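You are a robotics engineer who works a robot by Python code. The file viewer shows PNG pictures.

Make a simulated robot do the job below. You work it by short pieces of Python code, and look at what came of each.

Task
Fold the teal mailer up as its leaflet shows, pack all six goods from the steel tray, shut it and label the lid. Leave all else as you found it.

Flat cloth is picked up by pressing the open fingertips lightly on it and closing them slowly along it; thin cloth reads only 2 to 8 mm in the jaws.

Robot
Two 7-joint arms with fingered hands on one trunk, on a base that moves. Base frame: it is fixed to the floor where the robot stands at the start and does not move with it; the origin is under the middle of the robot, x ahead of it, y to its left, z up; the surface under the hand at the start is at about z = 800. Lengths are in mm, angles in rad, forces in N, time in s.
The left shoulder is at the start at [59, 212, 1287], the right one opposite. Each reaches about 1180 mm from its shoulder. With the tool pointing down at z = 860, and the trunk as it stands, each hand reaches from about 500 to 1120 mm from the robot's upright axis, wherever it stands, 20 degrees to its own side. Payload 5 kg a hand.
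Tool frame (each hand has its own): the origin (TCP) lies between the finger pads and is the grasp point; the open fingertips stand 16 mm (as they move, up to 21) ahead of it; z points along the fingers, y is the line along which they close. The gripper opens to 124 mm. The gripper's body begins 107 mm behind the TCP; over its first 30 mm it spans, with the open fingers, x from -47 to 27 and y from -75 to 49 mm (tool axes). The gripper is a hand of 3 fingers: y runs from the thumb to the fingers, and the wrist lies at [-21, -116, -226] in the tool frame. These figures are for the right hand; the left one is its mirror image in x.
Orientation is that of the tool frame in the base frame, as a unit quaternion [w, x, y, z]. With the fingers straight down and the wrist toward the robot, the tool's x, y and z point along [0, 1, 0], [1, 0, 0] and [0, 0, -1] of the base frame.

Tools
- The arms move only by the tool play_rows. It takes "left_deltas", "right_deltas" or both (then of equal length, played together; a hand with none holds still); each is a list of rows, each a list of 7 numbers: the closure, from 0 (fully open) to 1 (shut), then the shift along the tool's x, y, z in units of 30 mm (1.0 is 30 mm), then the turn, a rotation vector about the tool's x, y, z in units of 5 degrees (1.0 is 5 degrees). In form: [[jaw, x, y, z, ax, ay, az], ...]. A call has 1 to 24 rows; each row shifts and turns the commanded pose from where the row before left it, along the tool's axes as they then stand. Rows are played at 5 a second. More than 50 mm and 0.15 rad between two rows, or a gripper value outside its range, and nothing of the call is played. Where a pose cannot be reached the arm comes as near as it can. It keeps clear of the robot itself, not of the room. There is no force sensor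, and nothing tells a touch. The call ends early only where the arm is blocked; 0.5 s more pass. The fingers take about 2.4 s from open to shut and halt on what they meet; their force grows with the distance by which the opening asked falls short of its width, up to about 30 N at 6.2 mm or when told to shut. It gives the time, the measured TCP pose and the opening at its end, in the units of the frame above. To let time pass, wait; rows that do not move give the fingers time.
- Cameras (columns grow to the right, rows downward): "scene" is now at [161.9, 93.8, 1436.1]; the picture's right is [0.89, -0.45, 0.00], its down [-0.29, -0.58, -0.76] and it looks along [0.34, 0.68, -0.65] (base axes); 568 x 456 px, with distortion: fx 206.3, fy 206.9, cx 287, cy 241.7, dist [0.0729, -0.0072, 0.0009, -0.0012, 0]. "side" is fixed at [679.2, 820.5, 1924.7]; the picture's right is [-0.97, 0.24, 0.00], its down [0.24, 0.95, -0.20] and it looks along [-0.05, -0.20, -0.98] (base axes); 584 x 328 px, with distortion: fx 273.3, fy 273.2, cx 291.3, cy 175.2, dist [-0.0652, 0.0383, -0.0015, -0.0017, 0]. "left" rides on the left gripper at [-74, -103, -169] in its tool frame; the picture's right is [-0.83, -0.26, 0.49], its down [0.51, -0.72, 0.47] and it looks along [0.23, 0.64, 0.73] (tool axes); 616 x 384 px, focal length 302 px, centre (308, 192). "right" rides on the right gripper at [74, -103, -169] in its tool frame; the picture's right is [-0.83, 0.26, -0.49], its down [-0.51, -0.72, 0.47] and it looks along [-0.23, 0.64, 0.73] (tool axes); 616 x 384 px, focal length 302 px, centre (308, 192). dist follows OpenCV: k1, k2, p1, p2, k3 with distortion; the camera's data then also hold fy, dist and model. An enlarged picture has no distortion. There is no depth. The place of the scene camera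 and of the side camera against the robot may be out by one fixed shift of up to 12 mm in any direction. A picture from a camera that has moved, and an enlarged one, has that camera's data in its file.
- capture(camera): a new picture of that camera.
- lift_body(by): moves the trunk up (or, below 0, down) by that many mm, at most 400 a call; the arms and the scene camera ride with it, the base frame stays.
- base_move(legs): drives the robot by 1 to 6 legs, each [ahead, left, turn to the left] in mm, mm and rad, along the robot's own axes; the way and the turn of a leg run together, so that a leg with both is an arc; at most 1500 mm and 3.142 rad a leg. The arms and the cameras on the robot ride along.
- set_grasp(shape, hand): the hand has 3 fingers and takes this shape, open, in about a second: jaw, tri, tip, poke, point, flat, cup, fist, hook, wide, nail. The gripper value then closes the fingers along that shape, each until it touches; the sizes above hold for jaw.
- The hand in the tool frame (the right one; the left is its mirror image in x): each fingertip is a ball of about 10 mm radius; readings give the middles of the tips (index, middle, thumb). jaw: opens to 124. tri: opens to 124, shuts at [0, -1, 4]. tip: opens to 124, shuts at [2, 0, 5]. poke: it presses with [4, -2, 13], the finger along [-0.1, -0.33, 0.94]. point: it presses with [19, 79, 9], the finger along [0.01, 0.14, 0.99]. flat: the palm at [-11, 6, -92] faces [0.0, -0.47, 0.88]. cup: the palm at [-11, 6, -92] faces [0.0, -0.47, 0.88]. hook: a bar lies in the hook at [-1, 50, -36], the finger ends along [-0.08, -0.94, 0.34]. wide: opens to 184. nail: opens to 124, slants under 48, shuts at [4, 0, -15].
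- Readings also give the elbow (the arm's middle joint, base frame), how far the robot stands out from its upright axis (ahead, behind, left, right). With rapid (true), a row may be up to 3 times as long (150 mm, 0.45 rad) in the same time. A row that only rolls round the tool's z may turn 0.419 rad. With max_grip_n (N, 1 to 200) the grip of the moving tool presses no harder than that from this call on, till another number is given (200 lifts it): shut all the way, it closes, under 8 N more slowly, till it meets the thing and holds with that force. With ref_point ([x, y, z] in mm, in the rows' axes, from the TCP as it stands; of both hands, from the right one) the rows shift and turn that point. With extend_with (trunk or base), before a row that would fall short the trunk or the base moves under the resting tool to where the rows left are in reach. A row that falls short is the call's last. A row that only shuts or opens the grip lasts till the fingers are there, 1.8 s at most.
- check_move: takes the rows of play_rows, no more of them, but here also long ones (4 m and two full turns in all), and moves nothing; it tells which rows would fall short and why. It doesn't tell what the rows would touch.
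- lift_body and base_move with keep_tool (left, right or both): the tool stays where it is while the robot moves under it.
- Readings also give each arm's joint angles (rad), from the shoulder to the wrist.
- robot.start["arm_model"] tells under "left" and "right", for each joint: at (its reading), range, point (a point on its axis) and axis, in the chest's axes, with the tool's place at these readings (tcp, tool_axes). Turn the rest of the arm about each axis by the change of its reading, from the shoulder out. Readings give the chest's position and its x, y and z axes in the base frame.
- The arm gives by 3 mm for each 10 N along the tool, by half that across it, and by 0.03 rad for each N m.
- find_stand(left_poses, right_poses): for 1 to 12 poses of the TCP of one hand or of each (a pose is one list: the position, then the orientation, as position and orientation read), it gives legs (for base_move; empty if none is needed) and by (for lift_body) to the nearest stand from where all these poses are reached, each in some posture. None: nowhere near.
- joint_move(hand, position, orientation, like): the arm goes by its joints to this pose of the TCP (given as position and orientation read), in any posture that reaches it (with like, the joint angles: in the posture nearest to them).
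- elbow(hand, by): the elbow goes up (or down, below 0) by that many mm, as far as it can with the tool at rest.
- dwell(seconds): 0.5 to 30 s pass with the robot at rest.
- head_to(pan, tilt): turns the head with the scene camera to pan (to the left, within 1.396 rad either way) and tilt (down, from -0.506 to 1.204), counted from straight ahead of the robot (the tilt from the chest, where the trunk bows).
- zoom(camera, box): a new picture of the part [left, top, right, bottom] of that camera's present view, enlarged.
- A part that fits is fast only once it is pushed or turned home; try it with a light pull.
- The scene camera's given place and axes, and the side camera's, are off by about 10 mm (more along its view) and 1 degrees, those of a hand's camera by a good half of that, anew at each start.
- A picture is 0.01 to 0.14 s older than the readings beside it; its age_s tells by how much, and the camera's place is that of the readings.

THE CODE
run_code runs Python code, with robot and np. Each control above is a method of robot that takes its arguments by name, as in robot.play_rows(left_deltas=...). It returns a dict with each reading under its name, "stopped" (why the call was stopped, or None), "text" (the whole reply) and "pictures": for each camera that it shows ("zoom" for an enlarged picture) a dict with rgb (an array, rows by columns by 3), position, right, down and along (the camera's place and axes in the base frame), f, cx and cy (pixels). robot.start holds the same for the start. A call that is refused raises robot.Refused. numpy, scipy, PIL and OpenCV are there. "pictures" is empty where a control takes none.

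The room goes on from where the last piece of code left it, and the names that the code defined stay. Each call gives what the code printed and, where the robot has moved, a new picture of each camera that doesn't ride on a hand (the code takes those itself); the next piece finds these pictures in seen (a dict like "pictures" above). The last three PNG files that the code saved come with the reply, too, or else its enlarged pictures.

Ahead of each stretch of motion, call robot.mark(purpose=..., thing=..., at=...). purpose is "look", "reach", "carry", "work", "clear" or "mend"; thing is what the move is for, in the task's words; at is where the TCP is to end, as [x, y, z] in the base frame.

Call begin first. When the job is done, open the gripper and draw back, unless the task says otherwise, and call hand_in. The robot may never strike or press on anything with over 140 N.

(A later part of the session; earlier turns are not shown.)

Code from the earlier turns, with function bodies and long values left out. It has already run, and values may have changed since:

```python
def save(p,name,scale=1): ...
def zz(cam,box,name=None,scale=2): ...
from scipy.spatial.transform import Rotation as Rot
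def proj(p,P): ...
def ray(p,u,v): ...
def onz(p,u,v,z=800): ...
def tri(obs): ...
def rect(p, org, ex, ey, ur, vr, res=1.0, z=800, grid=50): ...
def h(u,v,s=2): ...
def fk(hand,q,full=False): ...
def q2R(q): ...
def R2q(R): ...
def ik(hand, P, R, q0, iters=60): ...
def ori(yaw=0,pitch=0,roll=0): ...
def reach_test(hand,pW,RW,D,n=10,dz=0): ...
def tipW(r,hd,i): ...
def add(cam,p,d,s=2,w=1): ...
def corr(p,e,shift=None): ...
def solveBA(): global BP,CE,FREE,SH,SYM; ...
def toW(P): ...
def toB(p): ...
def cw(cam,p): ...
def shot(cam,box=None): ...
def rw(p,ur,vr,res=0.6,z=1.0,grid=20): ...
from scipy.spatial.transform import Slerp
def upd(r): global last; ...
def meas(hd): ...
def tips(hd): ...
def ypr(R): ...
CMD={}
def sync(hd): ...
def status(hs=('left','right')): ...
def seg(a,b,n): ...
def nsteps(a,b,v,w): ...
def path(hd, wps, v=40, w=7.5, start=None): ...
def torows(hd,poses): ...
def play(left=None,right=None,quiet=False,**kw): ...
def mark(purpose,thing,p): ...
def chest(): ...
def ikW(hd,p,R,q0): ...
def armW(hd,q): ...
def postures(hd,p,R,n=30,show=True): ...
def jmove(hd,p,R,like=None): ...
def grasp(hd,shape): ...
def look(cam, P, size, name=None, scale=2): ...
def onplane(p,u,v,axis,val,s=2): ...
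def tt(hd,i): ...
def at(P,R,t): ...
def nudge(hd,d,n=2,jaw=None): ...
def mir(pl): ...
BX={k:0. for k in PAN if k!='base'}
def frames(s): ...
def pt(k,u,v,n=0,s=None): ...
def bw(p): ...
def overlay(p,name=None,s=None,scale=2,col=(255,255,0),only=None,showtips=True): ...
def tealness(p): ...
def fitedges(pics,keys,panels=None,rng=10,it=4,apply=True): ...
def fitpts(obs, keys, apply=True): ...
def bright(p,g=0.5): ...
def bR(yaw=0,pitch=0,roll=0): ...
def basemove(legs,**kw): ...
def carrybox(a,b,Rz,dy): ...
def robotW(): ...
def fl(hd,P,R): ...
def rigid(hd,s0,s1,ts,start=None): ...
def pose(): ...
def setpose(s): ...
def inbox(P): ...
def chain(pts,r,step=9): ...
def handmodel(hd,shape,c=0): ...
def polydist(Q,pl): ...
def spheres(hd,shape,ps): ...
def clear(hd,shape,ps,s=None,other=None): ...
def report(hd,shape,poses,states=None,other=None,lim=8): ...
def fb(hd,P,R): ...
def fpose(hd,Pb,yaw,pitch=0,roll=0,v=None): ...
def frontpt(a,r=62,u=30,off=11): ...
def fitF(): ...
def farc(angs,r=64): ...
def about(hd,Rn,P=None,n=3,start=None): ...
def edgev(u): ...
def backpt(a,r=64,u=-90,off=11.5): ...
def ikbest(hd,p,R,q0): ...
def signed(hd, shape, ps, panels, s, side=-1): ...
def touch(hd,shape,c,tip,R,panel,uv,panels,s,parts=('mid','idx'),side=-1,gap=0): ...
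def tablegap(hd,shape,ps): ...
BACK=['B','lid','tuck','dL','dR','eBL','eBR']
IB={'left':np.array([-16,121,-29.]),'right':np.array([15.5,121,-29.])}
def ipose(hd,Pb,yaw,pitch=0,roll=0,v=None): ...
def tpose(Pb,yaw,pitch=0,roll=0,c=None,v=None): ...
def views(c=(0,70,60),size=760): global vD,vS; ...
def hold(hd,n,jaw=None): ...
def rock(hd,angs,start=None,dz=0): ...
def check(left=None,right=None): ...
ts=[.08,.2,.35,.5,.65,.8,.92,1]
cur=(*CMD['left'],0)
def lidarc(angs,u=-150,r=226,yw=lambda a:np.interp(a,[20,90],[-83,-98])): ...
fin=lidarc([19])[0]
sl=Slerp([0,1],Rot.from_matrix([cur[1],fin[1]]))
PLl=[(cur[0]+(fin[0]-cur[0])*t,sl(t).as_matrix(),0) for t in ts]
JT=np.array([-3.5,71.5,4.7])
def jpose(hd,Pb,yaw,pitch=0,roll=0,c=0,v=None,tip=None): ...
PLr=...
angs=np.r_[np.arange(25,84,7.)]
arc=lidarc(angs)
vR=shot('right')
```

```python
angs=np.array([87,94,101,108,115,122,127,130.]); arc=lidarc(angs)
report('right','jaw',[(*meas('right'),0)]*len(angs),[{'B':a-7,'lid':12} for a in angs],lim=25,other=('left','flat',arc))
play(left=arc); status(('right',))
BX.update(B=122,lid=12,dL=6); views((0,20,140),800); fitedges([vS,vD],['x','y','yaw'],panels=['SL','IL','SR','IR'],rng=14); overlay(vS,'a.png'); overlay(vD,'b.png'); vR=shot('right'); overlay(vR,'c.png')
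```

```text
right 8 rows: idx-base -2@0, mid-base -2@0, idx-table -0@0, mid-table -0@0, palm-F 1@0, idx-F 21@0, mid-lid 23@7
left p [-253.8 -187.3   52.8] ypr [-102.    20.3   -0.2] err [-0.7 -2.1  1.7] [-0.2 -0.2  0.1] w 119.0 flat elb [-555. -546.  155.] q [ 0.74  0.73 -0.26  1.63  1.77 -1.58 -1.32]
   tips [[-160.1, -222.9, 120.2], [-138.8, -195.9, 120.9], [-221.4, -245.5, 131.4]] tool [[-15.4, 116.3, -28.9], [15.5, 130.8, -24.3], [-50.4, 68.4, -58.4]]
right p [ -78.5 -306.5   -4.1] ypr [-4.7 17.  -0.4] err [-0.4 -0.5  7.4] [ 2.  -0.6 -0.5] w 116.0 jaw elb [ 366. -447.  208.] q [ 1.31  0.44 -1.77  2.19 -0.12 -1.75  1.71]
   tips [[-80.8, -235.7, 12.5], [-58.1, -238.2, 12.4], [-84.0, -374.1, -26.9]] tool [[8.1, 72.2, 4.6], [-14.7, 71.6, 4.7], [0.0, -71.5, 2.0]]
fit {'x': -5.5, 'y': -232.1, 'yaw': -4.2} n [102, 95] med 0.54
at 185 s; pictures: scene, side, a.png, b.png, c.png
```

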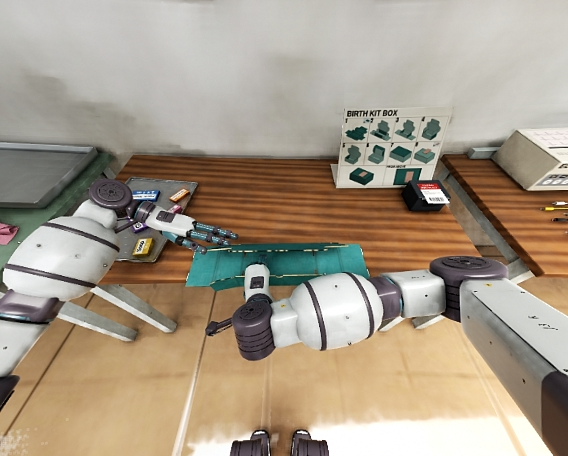

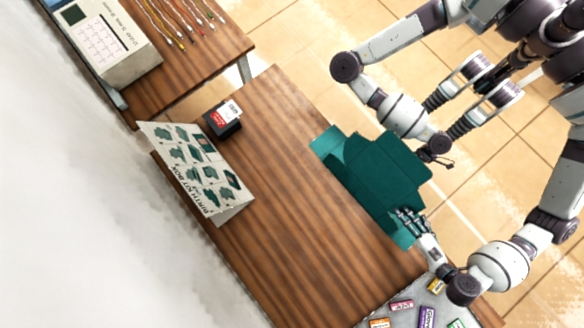

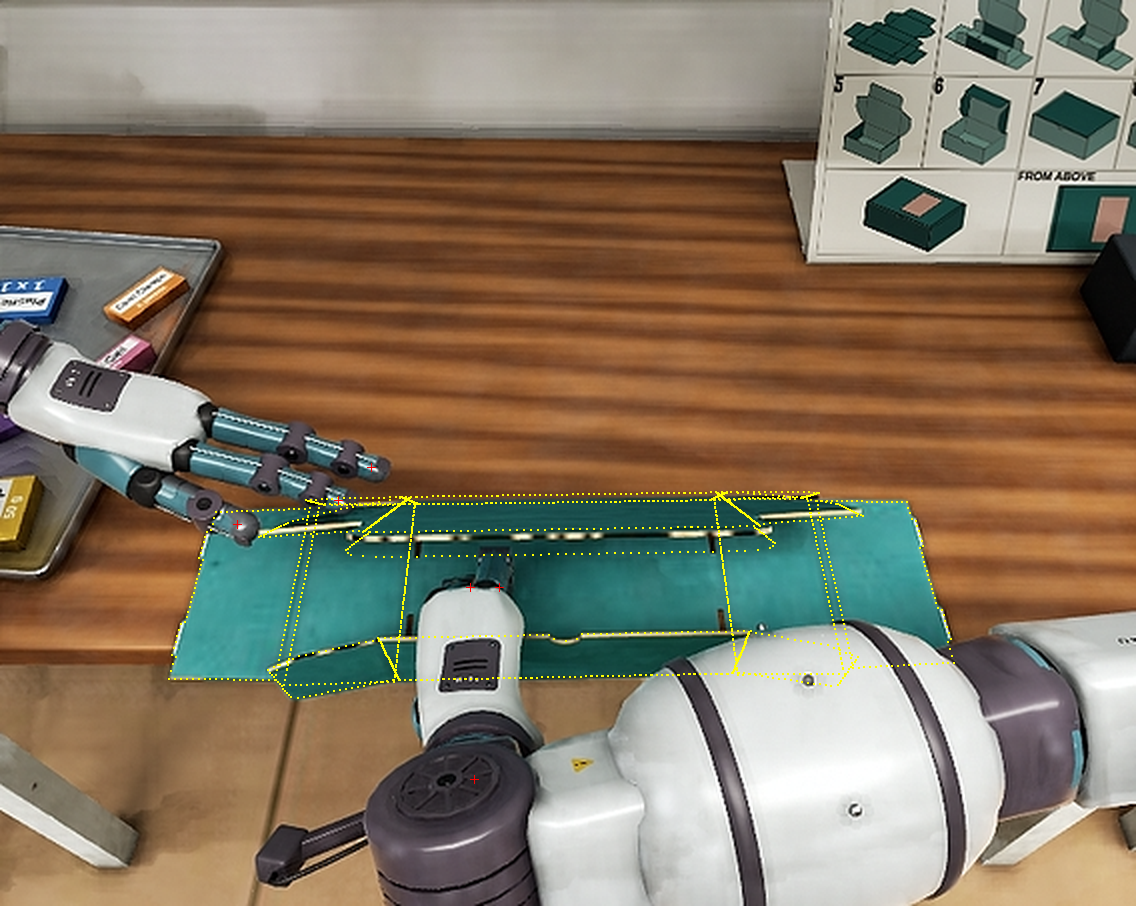

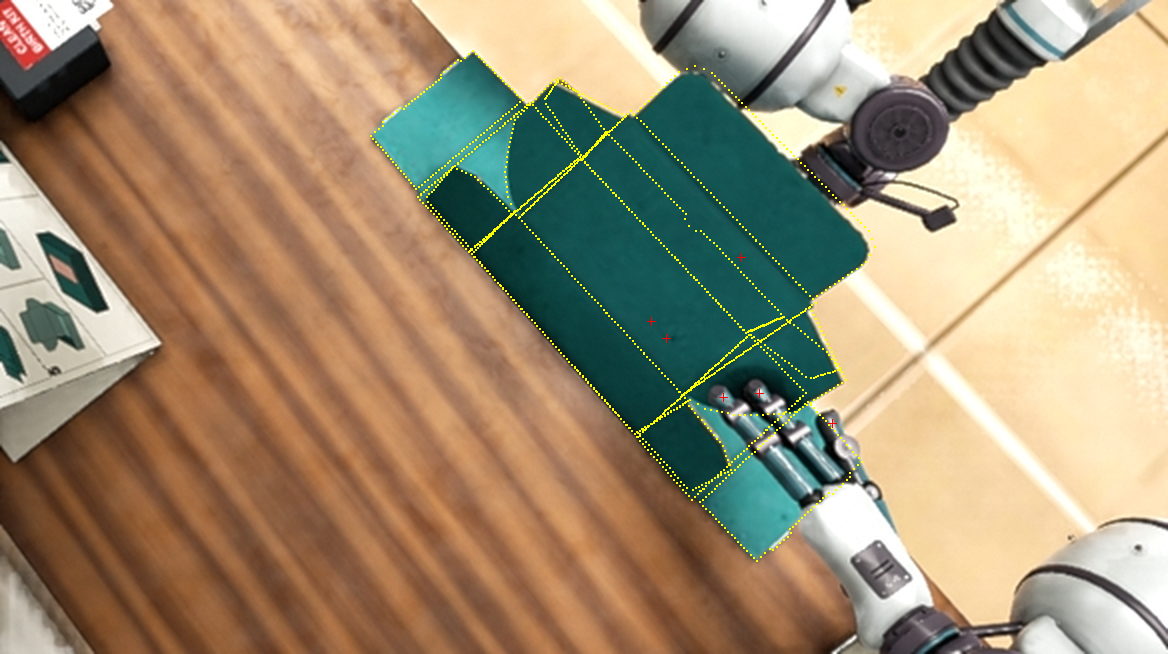

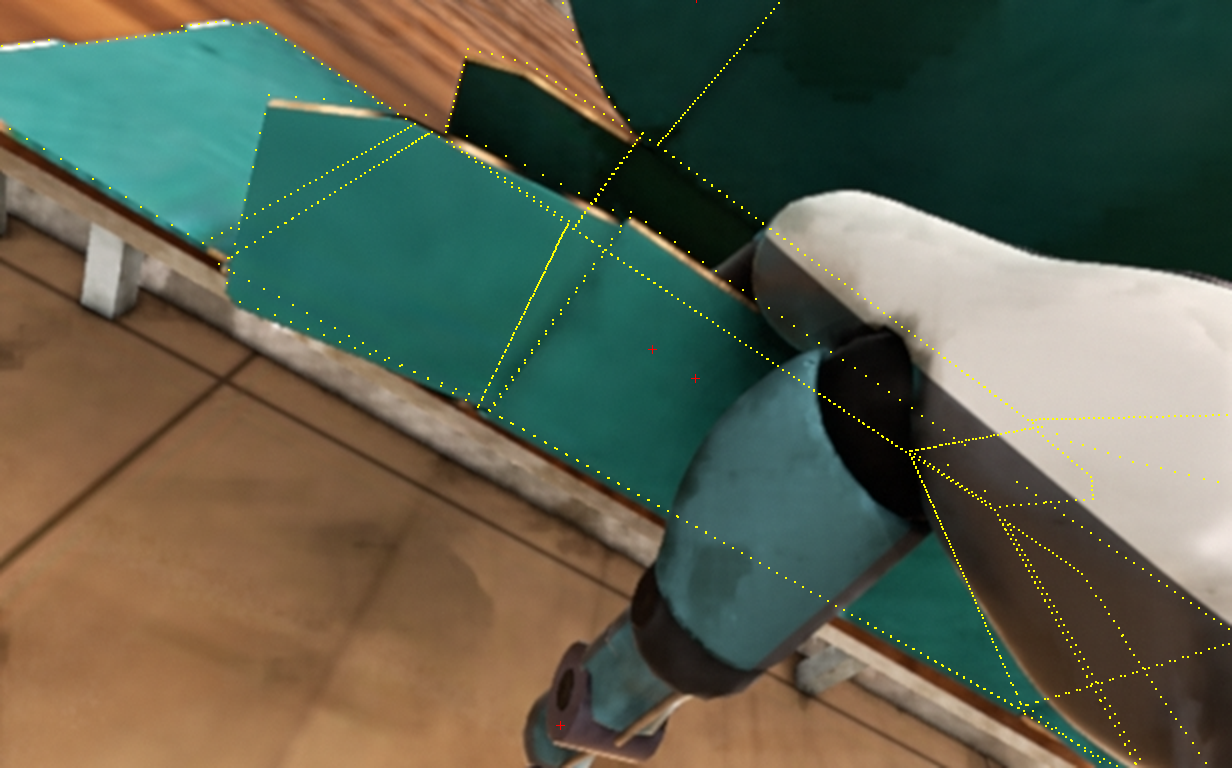

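```python
play(left=lidarc([133,136]),quiet=True); upd(robot.dwell(seconds=20))
BX.update(B=129,lid=9,dL=6); views((0,20,140),800); fitedges([vD,shot('right')],['B','lid','dL'],panels=BACK,rng=10); overlay(vD,'b.png')
mark('clear','back wall and lid of the mailer',lidarc([68])[0][0])
play(left=lidarc([130,123,115,107,99,91,83,75,68]))
BX.update(B=80,lid=0,dL=0); views((0,70,140),800); overlay(vS,'a.png'); overlay(vD,'c.png')
```

```text
fit {'B': 128.6, 'lid': 3.6, 'dL': 15.8} n [63, 16] med 0.47
left p [-234.   -47.7   49. ] ypr [-97.6  28.   -0.2] err [ 0.6 -2.6  1.2] [-0.1 -0.  -0.2] w 0.0 flat elb [-469. -439.  171.] q [ 1.03  0.55 -0.31  1.14  1.76 -1.63 -1.47]
   tips [[-146.5, -76.3, 133.1], [-128.8, -46.0, 131.9], [-208.1, -101.9, 132.8]] tool [[-16.9, 119.4, -31.6], [15.5, 130.8, -24.3], [-50.4, 68.4, -58.4]]
at 218 s; pictures: scene, side, b.png, a.png, c.png
```

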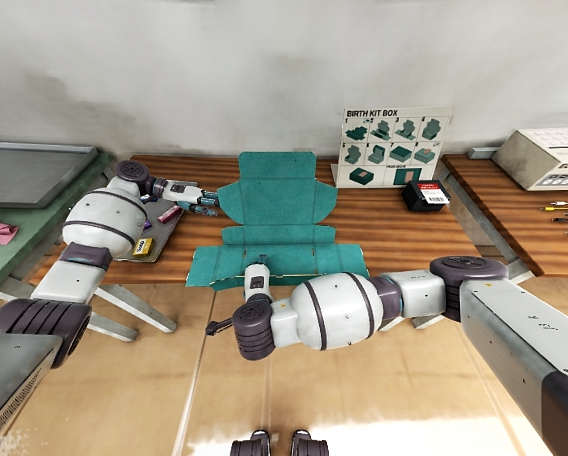

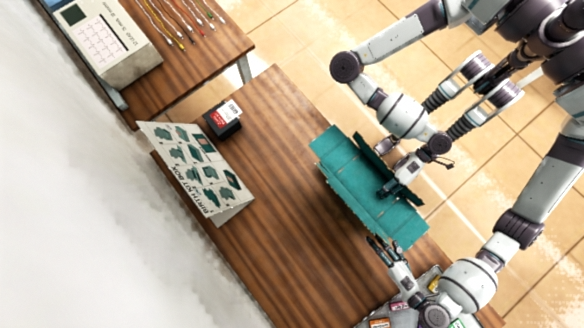

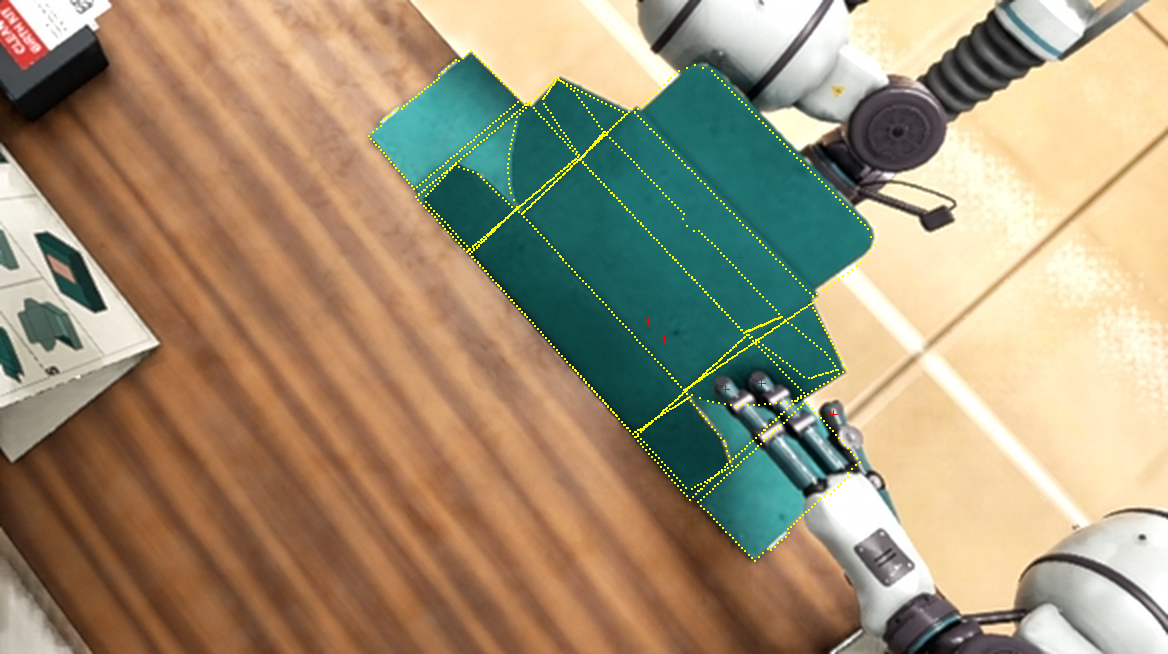

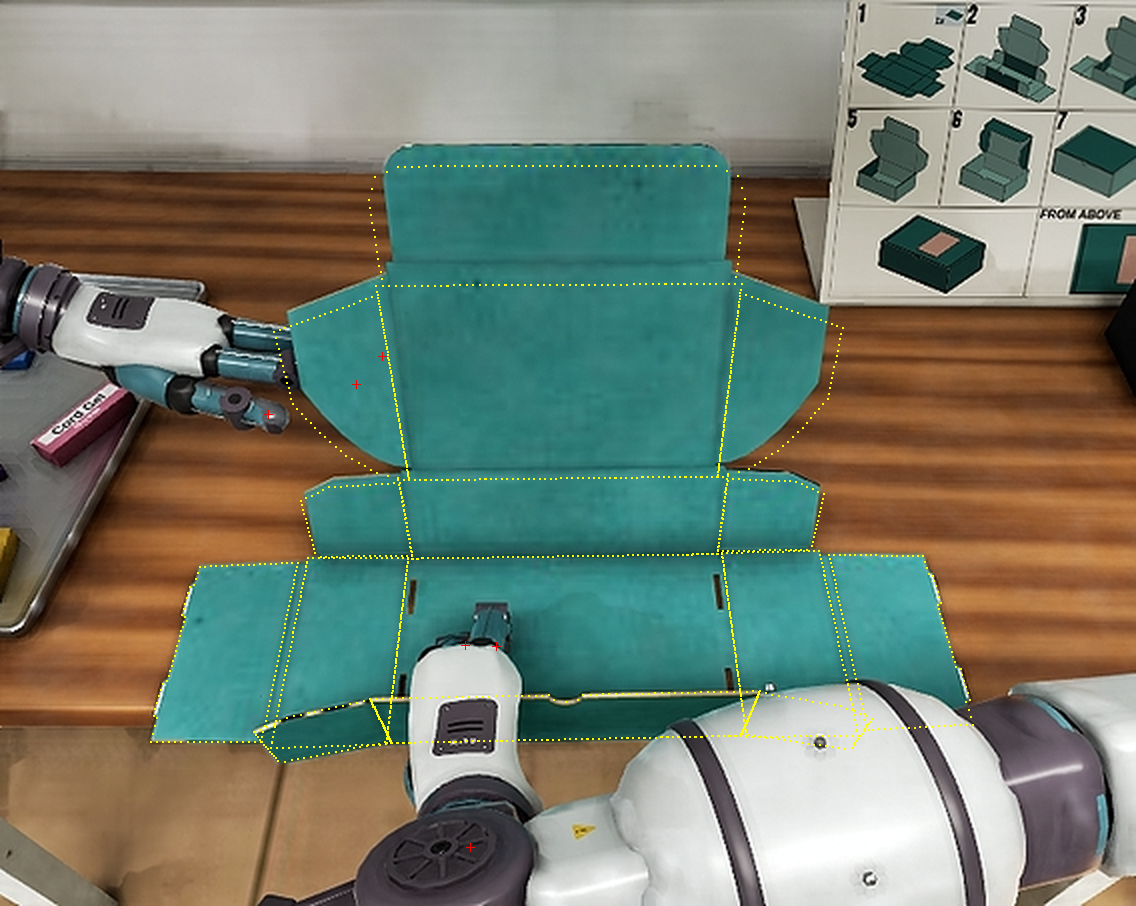

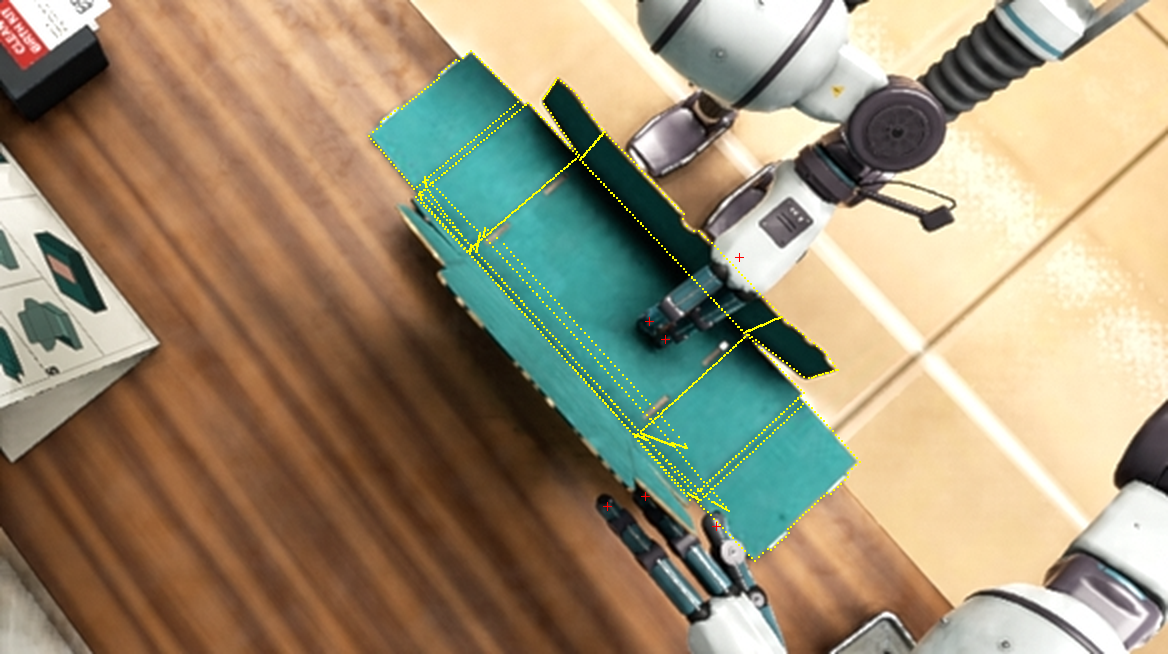

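```python
BX.update(B=70,lid=0,dL=0)
vR=shot('right')
fitedges([vS,vD,vR],['B','lid','dL','dR','tuck'],panels=BACK,rng=10)
print(signed('left','flat',(*meas('left'),0),BACK,BX))
overlay(vS,'a.png'); z=look('side',tips('left')[0],220,'b.png'); vL=shot('left'); overlay(vL,'c.png')
```

```text
fit {'B': 68.8, 'lid': -0.8, 'dL': 7.9, 'dR': 3.2, 'tuck': 9.0} n [125, 49, 32] med 0.37
{'palm': np.float64(45.84446398977124), 'wrist': np.float64(160.0620253501577), 'cam': np.float64(215.90454438281594), 'mid': np.float64(30.54878830847194), 'idx': np.float64(5.240614395138145), 'th': np.float64(15.329958681325117)}
at 223 s; pictures: a.png, b.png, c.png
```

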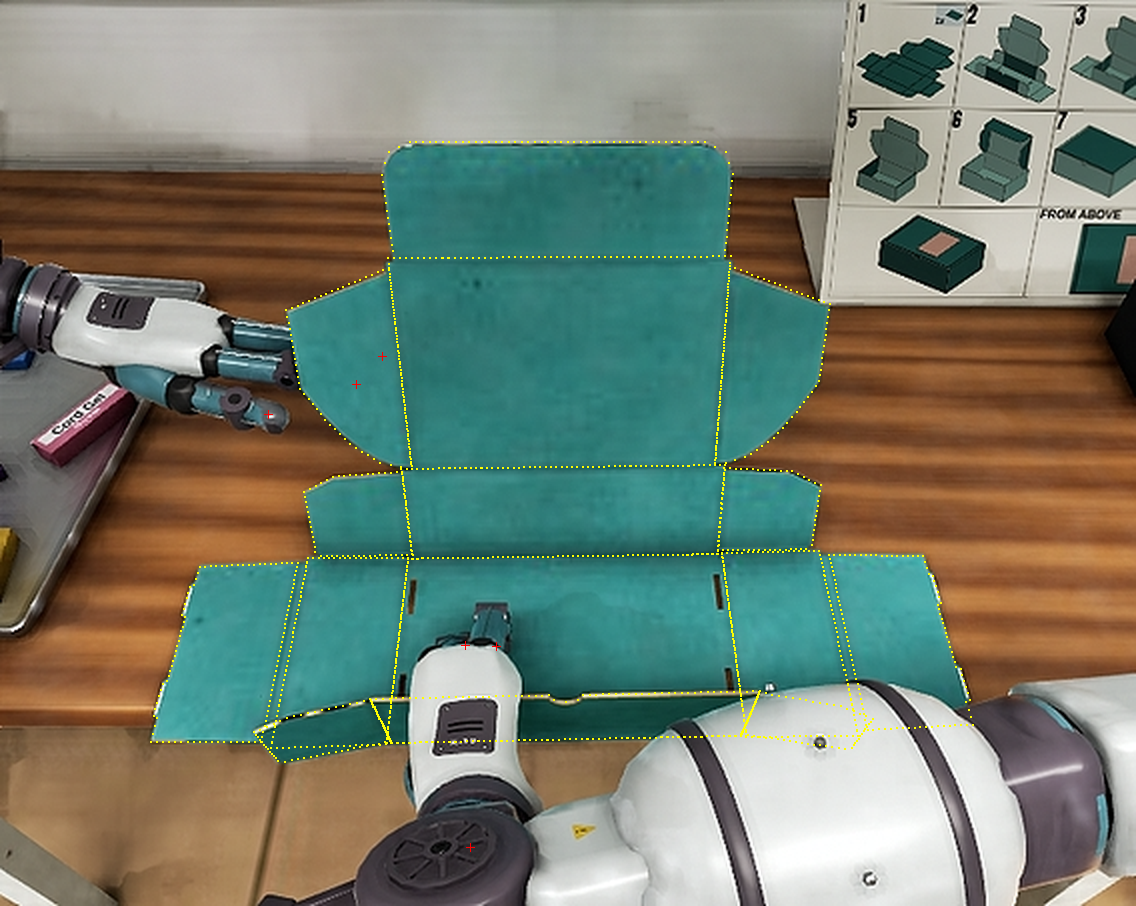

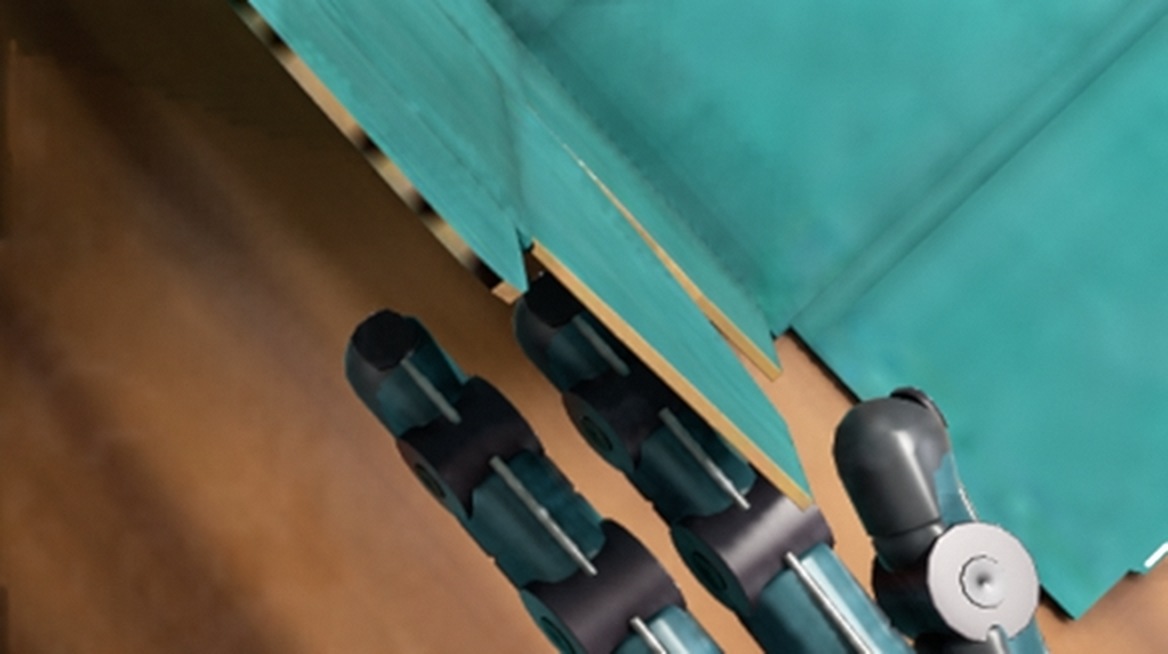

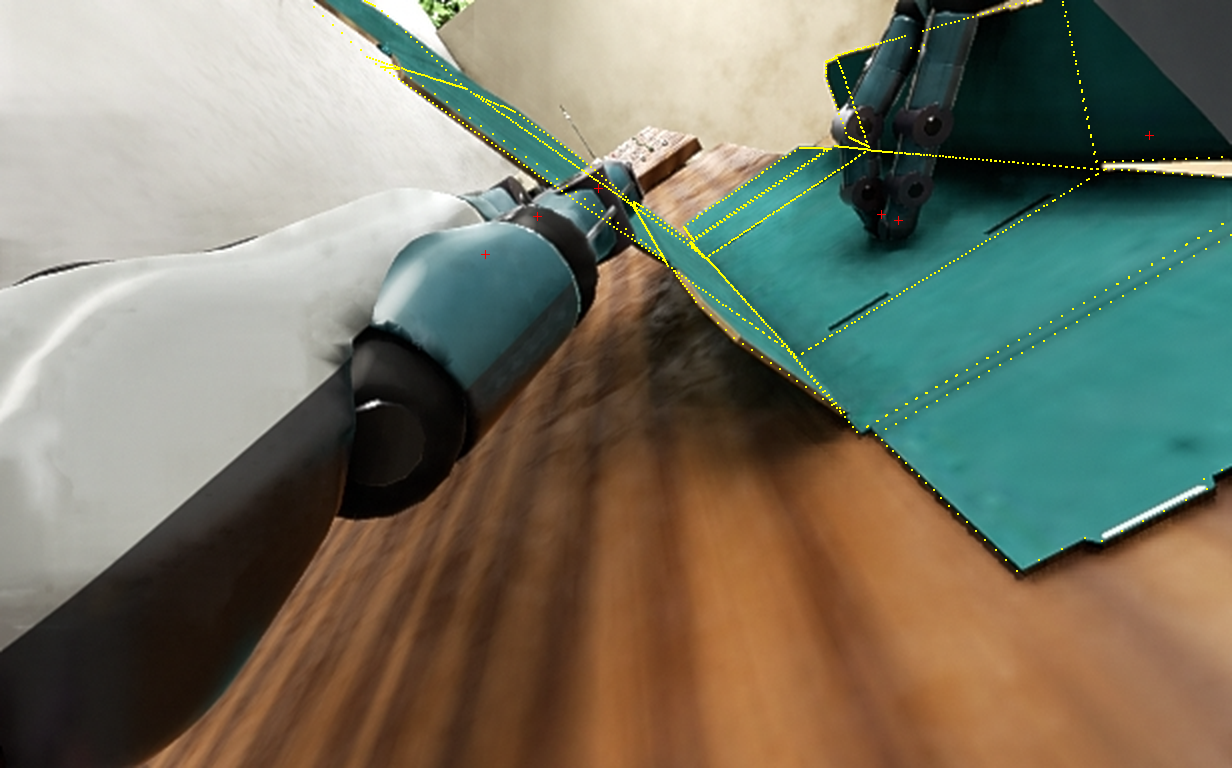

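```python
BX.update(B=69,lid=-1,dL=3,dR=0,tuck=0)
def backtouch(a,panel,uv,yaw,pitch,roll,lid=0):
    return touch('left','flat',0,IB['left'],bR(yaw,pitch,roll),panel,uv,BACK,{**BX,'B':a,'lid':lid,'dL':0},parts=('idx',))
slide=[backtouch(131,'dL',(-135,215),-95,14,-10),backtouch(131,'lid',(-112,190),-91,7,-20),backtouch(131,'lid',(-98,168),-88,2,-27),backtouch(132,'B',(-88,149),-86,0,-28)]
def backarc(angs): return [backtouch(a,'B',(-88,149),-86,0,-float(np.clip(180-min(a,148)-21,8,45))) for a in angs]
for ps,g in slide+backarc([100,115,140,148]): print(inbox(ps[0]).round(),ypr(ps[1]).round(),{k:int(v) for k,v in g.items()})
HR=path('right',[(CMD['right'][0]+[0,0,16],None,None,8),jpose('right',[-55,-14,70],0,12,0,0.1,30),tpose([0,-60,125],3,6,0,0.3),tpose([240,-15,110],10,0,0,0.3),tpose([268,12,45],10,0,0,0.3,30),tpose([268,12,20],10,0,0,0.3,14),tpose([268,12,8],10,0,0,0.3,4)])
report('right','jaw',HR[2:],lim=14); angs=np.arange(70,152,8.); report('right','jaw',[HR[-1]]*len(angs),[{'B':a,'lid':4} for a in angs],lim=25)
print(check(right=HR),check(left=lidarc([80,100,120,133])+[s[0] for s in slide+backarc([140,150,160,170])]))
```

```text
[-243.   23.   50.] [-99.  14. -10.] {'palm': 49, 'wrist': 159, 'cam': 196, 'mid': 15, 'idx': 0, 'th': -5}
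[-228.   26.   44.] [-95.   7. -20.] {'palm': 60, 'wrist': 147, 'cam': 172, 'mid': 9, 'idx': 0, 'th': 2}
[-218.   30.   38.] [-92.   2. -27.] {'palm': 57, 'wrist': 136, 'cam': 161, 'mid': 5, 'idx': 0, 'th': 9}
[-209.   37.   27.] [-90.   0. -28.] {'palm': 55, 'wrist': 128, 'cam': 151, 'mid': 4, 'idx': 0, 'th': 10}
[-208.   64.   38.] [-90.   0. -45.] {'palm': 47, 'wrist': 127, 'cam': 132, 'mid': 12, 'idx': 0, 'th': -2}
[-208.   47.   36.] [-90.   0. -44.] {'palm': 54, 'wrist': 127, 'cam': 151, 'mid': 5, 'idx': 0, 'th': 9}
[-209.   34.   22.] [-90.   0. -19.] {'palm': 57, 'wrist': 129, 'cam': 150, 'mid': 5, 'idx': 0, 'th': 10}
[-209.   32.   16.] [-90.   0. -11.] {'palm': 58, 'wrist': 130, 'cam': 150, 'mid': 5, 'idx': 0, 'th': 10}
right 20 rows: idx-IR -11@19, th-IR -11@19, mid-IR -11@19, idx-table -9@19, th-table -9@19, mid-table -9@19
right 11 rows: idx-IR -11@0, th-IR -11@0, mid-IR -11@0, idx-table -9@0, th-table -9@0, mid-table -9@0, idx-spR 22@0
True True
at 226 s; pictures: scene, side
```

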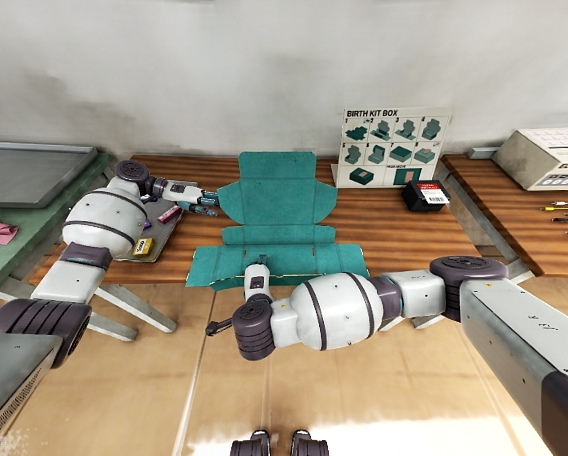

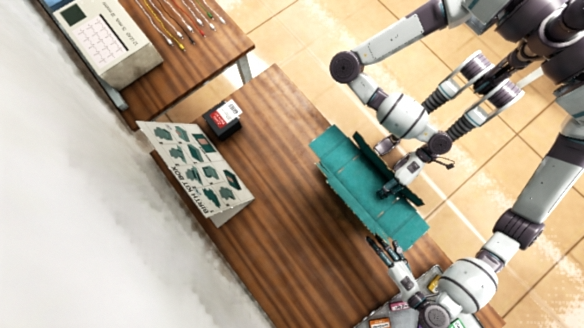

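```python
HR=path('right',[(CMD['right'][0]+[0,0,18],None,None,9),jpose('right',[-55,-14,70],0,12,0,0.1,30),tpose([0,-60,125],3,6,0,0.3),tpose([240,-15,110],10,0,0,0.3),tpose([268,10,45],10,0,0,0.3,30),tpose([268,10,21],10,0,0,0.3,14),tpose([268,10,9],10,0,0,0.3,4)])
mark('reach','side panel of the mailer',HR[-1][0]); play(right=HR); print(inbox(tips('right')))
def flaptouch(a,u=-156,r=226):
    return backtouch(a,'dL',(u,r),np.interp(a,[70,90,130],[-95,-98,-92]),np.interp(a,[70,130],[28,3]),np.interp(a,[85,130],[0,-32]))
up=[flaptouch(a) for a in(76,84,92,100,108,116,124,132)]
slide=[backtouch(132,'dL',(-132,208),-90,1,-34),backtouch(132,'lid',(-112,188),-88,0,-32),backtouch(132,'lid',(-98,168),-87,0,-30),backtouch(133,'B',(-88,149),-86,0,-28)]
for ps,g in up+slide: print(inbox(ps[0]).round(),ypr(ps[1]).round(),{k:int(v) for k,v in g.items()})
print(check(left=[s[0] for s in up+slide+backarc([140,150,160,170])]))
views((0,70,140),800); fitedges([vS,vD],['x','y','yaw','B','lid'],rng=10); overlay(vS,'a.png')
```

```text
right p [ 262.5 -243.    18.2] ypr [ 5.6  0.5 -0.1] err [-0.  -1.3  9.2] [ 0.5 -0.1 -0.2] w 85.2 jaw elb [ 604. -643.  372.] q [ 1.4   1.18 -1.5   2.14  0.55 -0.91  1.08]
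   tips [[249.4, -190.7, 13.1], [273.5, -191.1, 14.1], [267.8, -297.8, 14.9]] tool [[8.0, 53.3, 5.5], [-16.0, 50.6, 4.6], [0.0, -55.1, 2.9]]
[[251.15  59.96  13.11]
 [275.26  61.36  14.05]
 [277.42 -45.54  14.86]]
[-251.  153.   61.] [-100.   26.    0.] {'palm': 48, 'wrist': 162, 'cam': 220, 'mid': 27, 'idx': 0, 'th': 17}
[-254.  136.   72.] [-101.   22.    0.] {'palm': 48, 'wrist': 161, 'cam': 218, 'mid': 28, 'idx': 0, 'th': 15}
[-258.  115.   79.] [-102.   19.   -5.] {'palm': 50, 'wrist': 164, 'cam': 215, 'mid': 27, 'idx': 0, 'th': 16}
[-262.   90.   83.] [-101.   16.  -11.] {'palm': 53, 'wrist': 167, 'cam': 212, 'mid': 25, 'idx': 0, 'th': 15}
[-266.   65.   86.] [-100.   12.  -16.] {'palm': 58, 'wrist': 172, 'cam': 211, 'mid': 20, 'idx': 0, 'th': 13}
[-270.   41.   86.] [-98.   9. -22.] {'palm': 63, 'wrist': 176, 'cam': 213, 'mid': 15, 'idx': 0, 'th': 12}
[-273.   17.   84.] [-97.   6. -28.] {'palm': 67, 'wrist': 180, 'cam': 217, 'mid': 8, 'idx': 0, 'th': 15}
[-275.   -4.   78.] [-96.   3. -32.] {'palm': 70, 'wrist': 181, 'cam': 222, 'mid': 2, 'idx': 0, 'th': 21}
[-252.    3.   69.] [-94.   1. -34.] {'palm': 62, 'wrist': 164, 'cam': 200, 'mid': 1, 'idx': 0, 'th': 17}
[-233.   13.   56.] [-92.   0. -32.] {'palm': 65, 'wrist': 149, 'cam': 179, 'mid': 2, 'idx': 0, 'th': 15}
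[-219.   25.   41.] [-91.   0. -30.] {'palm': 58, 'wrist': 137, 'cam': 164, 'mid': 3, 'idx': 0, 'th': 12}
[-209.   36.   26.] [-90.   0. -28.] {'palm': 55, 'wrist': 128, 'cam': 153, 'mid': 4, 'idx': 0, 'th': 11}
True
fit {'x': -5.3, 'y': -232.7, 'yaw': -4.2, 'B': 69.2, 'lid': -1.7} n [306, 86] med 0.31
at 232 s; pictures: scene, side, a.png
```

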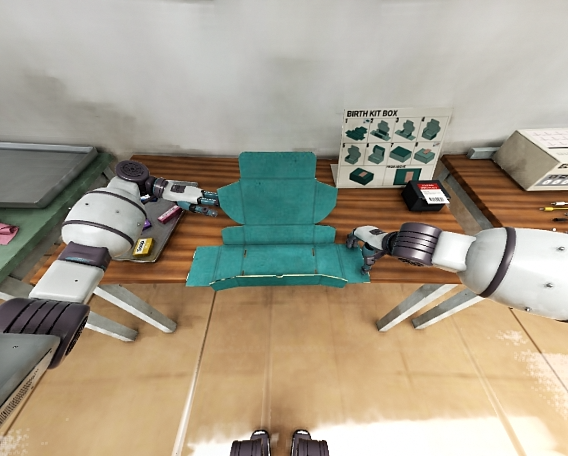

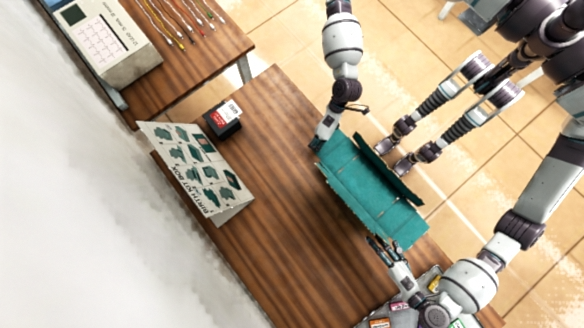

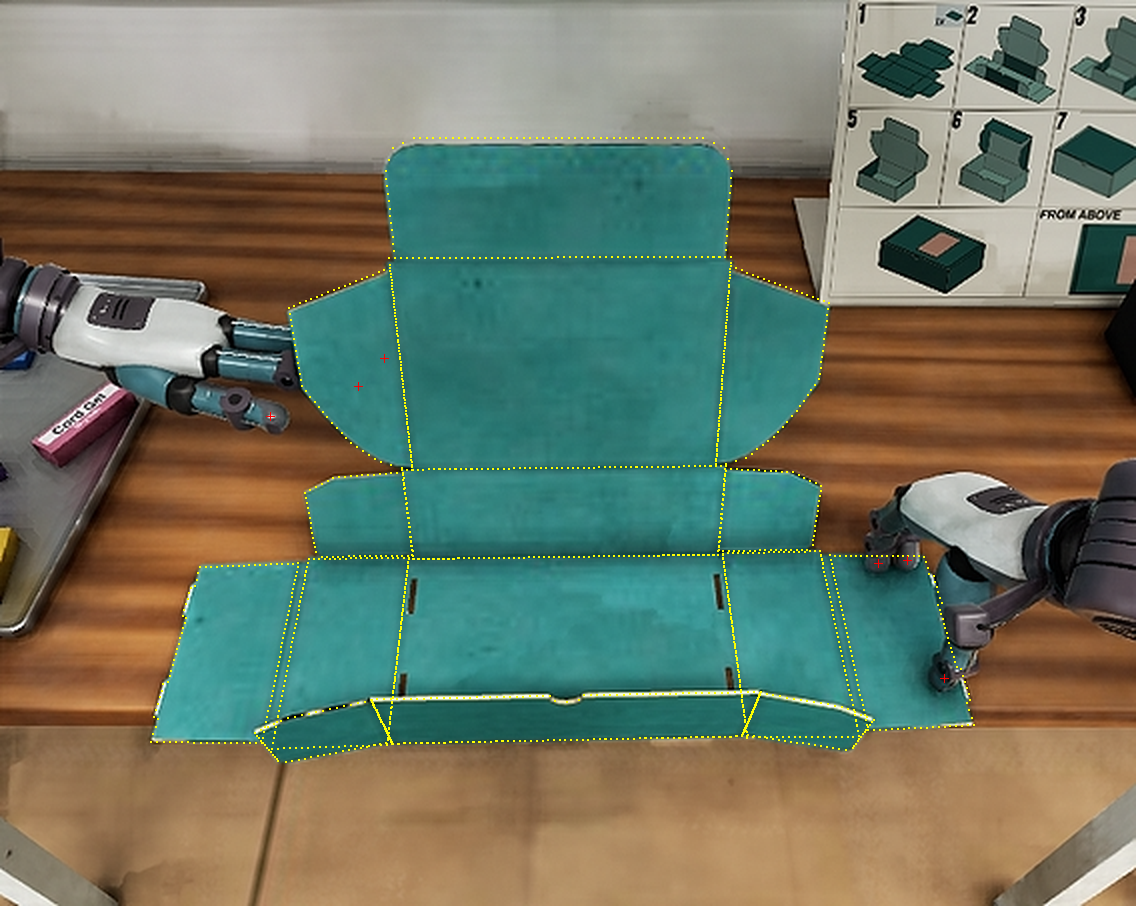

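```python
import inspect
print(BX)
status()
print(len(up),len(slide))
for s in up+slide:
    print(np.round(inbox(s[0][0]),1), s[0][2:], s[1])
```

```text
{'F': 85.0, 'B': 69.22660473993781, 'lid': -1.7456527724613233, 'tuck': 0, 'eFR': -9.961212749208883, 'eBR': 0.0, 'dR': 0, 'SR': 0.0, 'spR': 0.0, 'IR': 0.0, 'eFL': -10.376428401364857, 'eBL': 0.0, 'dL': 3, 'SL': 0.0, 'spL': 0.0, 'IL': 0.0, 'x': -5.273646972413501, 'y': -232.74228289466862, 'yaw': -4.193947800282121, 'z': 0, 'rx': 0, 'ry': 0}
left p [-234.   -48.1   48. ] ypr [-97.8  27.7   0.1] err [ 0.6 -2.9  0.2] [ 0.1  0.2 -0.2] w 0.0 flat elb [-474. -438.  175.] q [ 1.03  0.56 -0.32  1.15  1.77 -1.61 -1.47]
   tips [[-146.1, -77.2, 131.5], [-128.4, -46.9, 130.4], [-207.7, -102.6, 131.5]] tool [[-16.9, 119.4, -31.6], [15.5, 130.8, -24.3], [-50.4, 68.4, -58.4]]
right p [ 262.5 -243.    18.2] ypr [ 5.6  0.5 -0.1] err [-0.  -1.3  9.2] [ 0.5 -0.1 -0.2] w 85.2 jaw elb [ 604. -643.  372.] q [ 1.4   1.18 -1.5   2.14  0.55 -0.91  1.08]
   tips [[249.4, -190.7, 13.1], [273.5, -191.1, 14.1], [267.8, -297.8, 14.9]] tool [[8.0, 53.3, 5.5], [-16.0, 50.6, 4.6], [0.0, -55.1, 2.9]]
8 4
[-250.8  154.2   60.6] (0,) {'palm': np.float64(48.62581591426732), 'wrist': np.float64(162.9020795240353), 'cam': np.float64(220.57224968155936), 'mid': np.float64(27.996491826163556), 'idx': np.float64(5.329070518200751e-15), 'th': np.float64(17.503859430092056)}
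[-254.6  136.4   71.5] (0,) {'palm': np.float64(48.26378948760751), 'wrist': np.float64(161.9743314548842), 'cam': np.float64(218.73665998448217), 'mid': np.float64(28.665378196179333), 'idx': np.float64(-1.7763568394002505e-15), 'th': np.float64(15.823152831836676)}
[-258.2  115.5   78.6] (0,) {'palm': np.float64(50.57919236194216), 'wrist': np.float64(164.16593254155674), 'cam': np.float64(215.5264137617789), 'mid': np.float64(27.51055780347525), 'idx': np.float64(-7.105427357601002e-15), 'th': np.float64(16.054024462487746)}
[-262.6   90.6   83.2] (0,) {'palm': np.float64(53.99074188228357), 'wrist': np.float64(167.70516693834082), 'cam': np.float64(212.3695656292034), 'mid': np.float64(25.07686361014982), 'idx': np.float64(8.881784197001252e-15), 'th': np.float64(15.167977210210779)}
[-266.6   65.8   85.5] (0,) {'palm': np.float64(58.487044104232766), 'wrist': np.float64(172.22152032794642), 'cam': np.float64(211.49386018449513), 'mid': np.float64(20.98943574460089), 'idx': np.float64(1.7763568394002505e-15), 'th': np.float64(13.747280749164844)}
[-270.2   41.3   85.6] (0,) {'palm': np.float64(63.31400558830437), 'wrist': np.float64(176.706942040582), 'cam': np.float64(213.06292940876776), 'mid': np.float64(15.459993806085688), 'idx': np.float64(5.329070518200751e-15), 'th': np.float64(12.85971017201079)}
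[-273.3   17.6   83.7] (0,) {'palm': np.float64(67.61477779186906), 'wrist': np.float64(180.02096205104635), 'cam': np.float64(217.0008360453418), 'mid': np.float64(8.801110807992117), 'idx': np.float64(5.329070518200751e-15), 'th': np.float64(15.880677365765326)}
[-275.4   -3.4   78. ] (0,) {'palm': np.float64(70.26593820201144), 'wrist': np.float64(181.57450437405055), 'cam': np.float64(222.60296773123315), 'mid': np.float64(2.2439212794786165), 'idx': np.float64(5.329070518200751e-15), 'th': np.float64(21.738129278800365)}
[-252.7    3.3   68.9] (0,) {'palm': np.float64(62.30655902276912), 'wrist': np.float64(164.74707940103272), 'cam': np.float64(200.60801489275934), 'mid': np.float64(1.2082792191539902), 'idx': np.float64(-2.1316282072803006e-14), 'th': np.float64(17.223216100419723)}
[-233.1   13.6   56. ] (0,) {'palm': np.float64(65.72845439716666), 'wrist': np.float64(149.93834521615108), 'cam': np.float64(179.06669383261283), 'mid': np.float64(2.4468451362646775), 'idx': np.float64(3.730349362740526e-14), 'th': np.float64(15.019666279910954)}
[-219.1   25.9   41. ] (0,) {'palm': np.float64(58.996481500173516), 'wrist': np.float64(137.91724015348976), 'cam': np.float64(164.08542427111794), 'mid': np.float64(3.6668314730825333), 'idx': np.float64(3.552713678800501e-15), 'th': np.float64(12.860117761277394)}
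[-209.    36.7   26.2] (0,) {'palm': np.float64(55.39170909124959), 'wrist': np.float64(128.79356922791413), 'cam': np.float64(153.3102385621022), 'mid': np.float64(4.32810927332652), 'idx': np.float64(-1.7763568394002505e-15), 'th': np.float64(11.495770201679864)}
at 232 s; pictures: none, as the robot has not moved
```

```python
bk=backarc([140,150,160,168])
for s in bk: print(np.round(inbox(s[0][0]),1), {k:round(float(v),1) for k,v in s[1].items()})
mark('work','back wall of the teal mailer',bk[-1][0][0])
play(left=[s[0] for s in up])
views((-40,-200,60),620)
```

```text
[-209.1   34.3   21.8] {'palm': 57.1, 'wrist': 129.8, 'cam': 150.4, 'mid': 5.3, 'idx': 0.0, 'th': 10.3}
[-209.4   30.2   14.5] {'palm': 57.3, 'wrist': 130.7, 'cam': 153.5, 'mid': 4.2, 'idx': 0.0, 'th': 12.3}
[-209.4   23.2    4.8] {'palm': 56.9, 'wrist': 130.3, 'cam': 167.6, 'mid': -1.4, 'idx': 0.0, 'th': 20.2}
[-209.4   18.9   -3.7] {'palm': 57.4, 'wrist': 128.9, 'cam': 177.3, 'mid': -5.8, 'idx': 0.0, 'th': 26.1}
left p [-279.1 -216.2   79.7] ypr [-96.    3.2 -31.4] err [ 1.  -0.2  1.7] [ 0.6 -0.3  0.2] w 119.0 flat elb [-566. -473.  224.] q [ 1.03  0.8  -0.62  1.52  1.84 -1.8  -0.86]
   tips [[-162.8, -226.5, 122.6], [-147.2, -204.1, 99.7], [-216.8, -235.4, 159.6]] tool [[-17.2, 119.0, -31.9], [15.5, 130.8, -24.3], [-50.4, 68.4, -58.4]]
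at 235 s; pictures: scene, side, 336_zoom.png, 338_zoom.png
```

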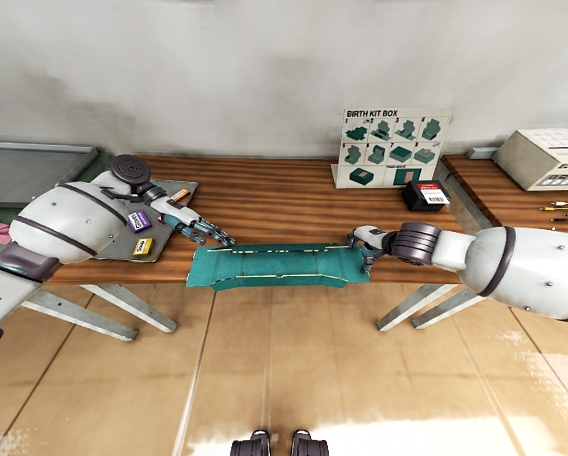

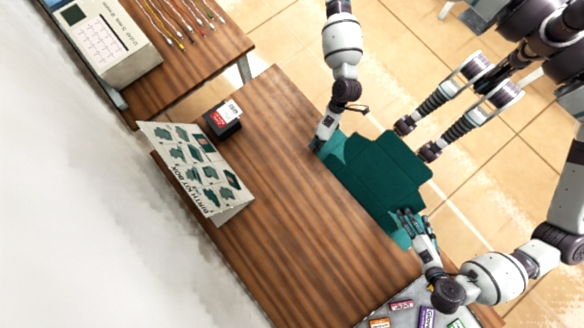

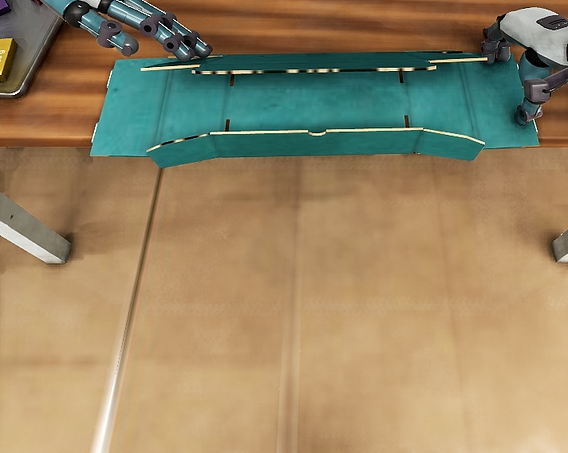

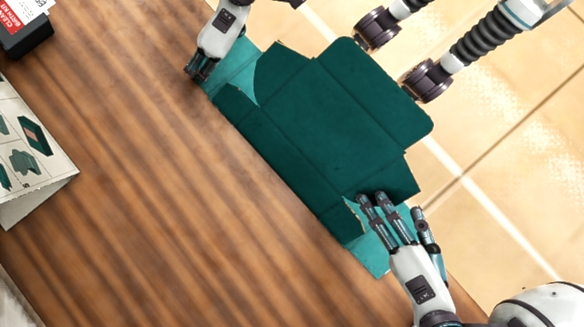

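```python
s0=dict(BX); BX['B']=128; BX['lid']=3
r=fitedges([vS,vD],['B','lid','x','y','yaw','dL','tuck','dR'],rng=12)
print(r); print({k:round(float(v),1) for k,v in BX.items()})
overlay(vS,'oS.png'); overlay(vD,'oD.png')
```

```text
fit {'B': 125.0, 'lid': 1.2, 'x': -5.7, 'y': -233.6, 'yaw': -4.1, 'dL': 14.2, 'tuck': 0.4, 'dR': 12.5} n [530, 195] med 0.32
{'F': 85.0, 'B': 124.98031437204044, 'lid': 1.1783172701459845, 'tuck': 0.4057682986344701, 'eFR': -9.961212749208883, 'eBR': 0.0, 'dR': 12.538352365362314, 'SR': 0.0, 'spR': 0.0, 'IR': 0.0, 'eFL': -10.376428401364857, 'eBL': 0.0, 'dL': 14.20583019541849, 'SL': 0.0, 'spL': 0.0, 'IL': 0.0, 'x': -5.723075683610832, 'y': -233.60881018156005, 'yaw': -4.080688786403924, 'z': 0, 'rx': 0, 'ry': 0}
{'F': 85.0, 'B': 125.0, 'lid': 1.2, 'tuck': 0.4, 'eFR': -10.0, 'eBR': 0.0, 'dR': 12.5, 'SR': 0.0, 'spR': 0.0, 'IR': 0.0, 'eFL': -10.4, 'eBL': 0.0, 'dL': 14.2, 'SL': 0.0, 'spL': 0.0, 'IL': 0.0, 'x': -5.7, 'y': -233.6, 'yaw': -4.1, 'z': 0.0, 'rx': 0.0, 'ry': 0.0}
at 235 s; pictures: oS.png, oD.png
```

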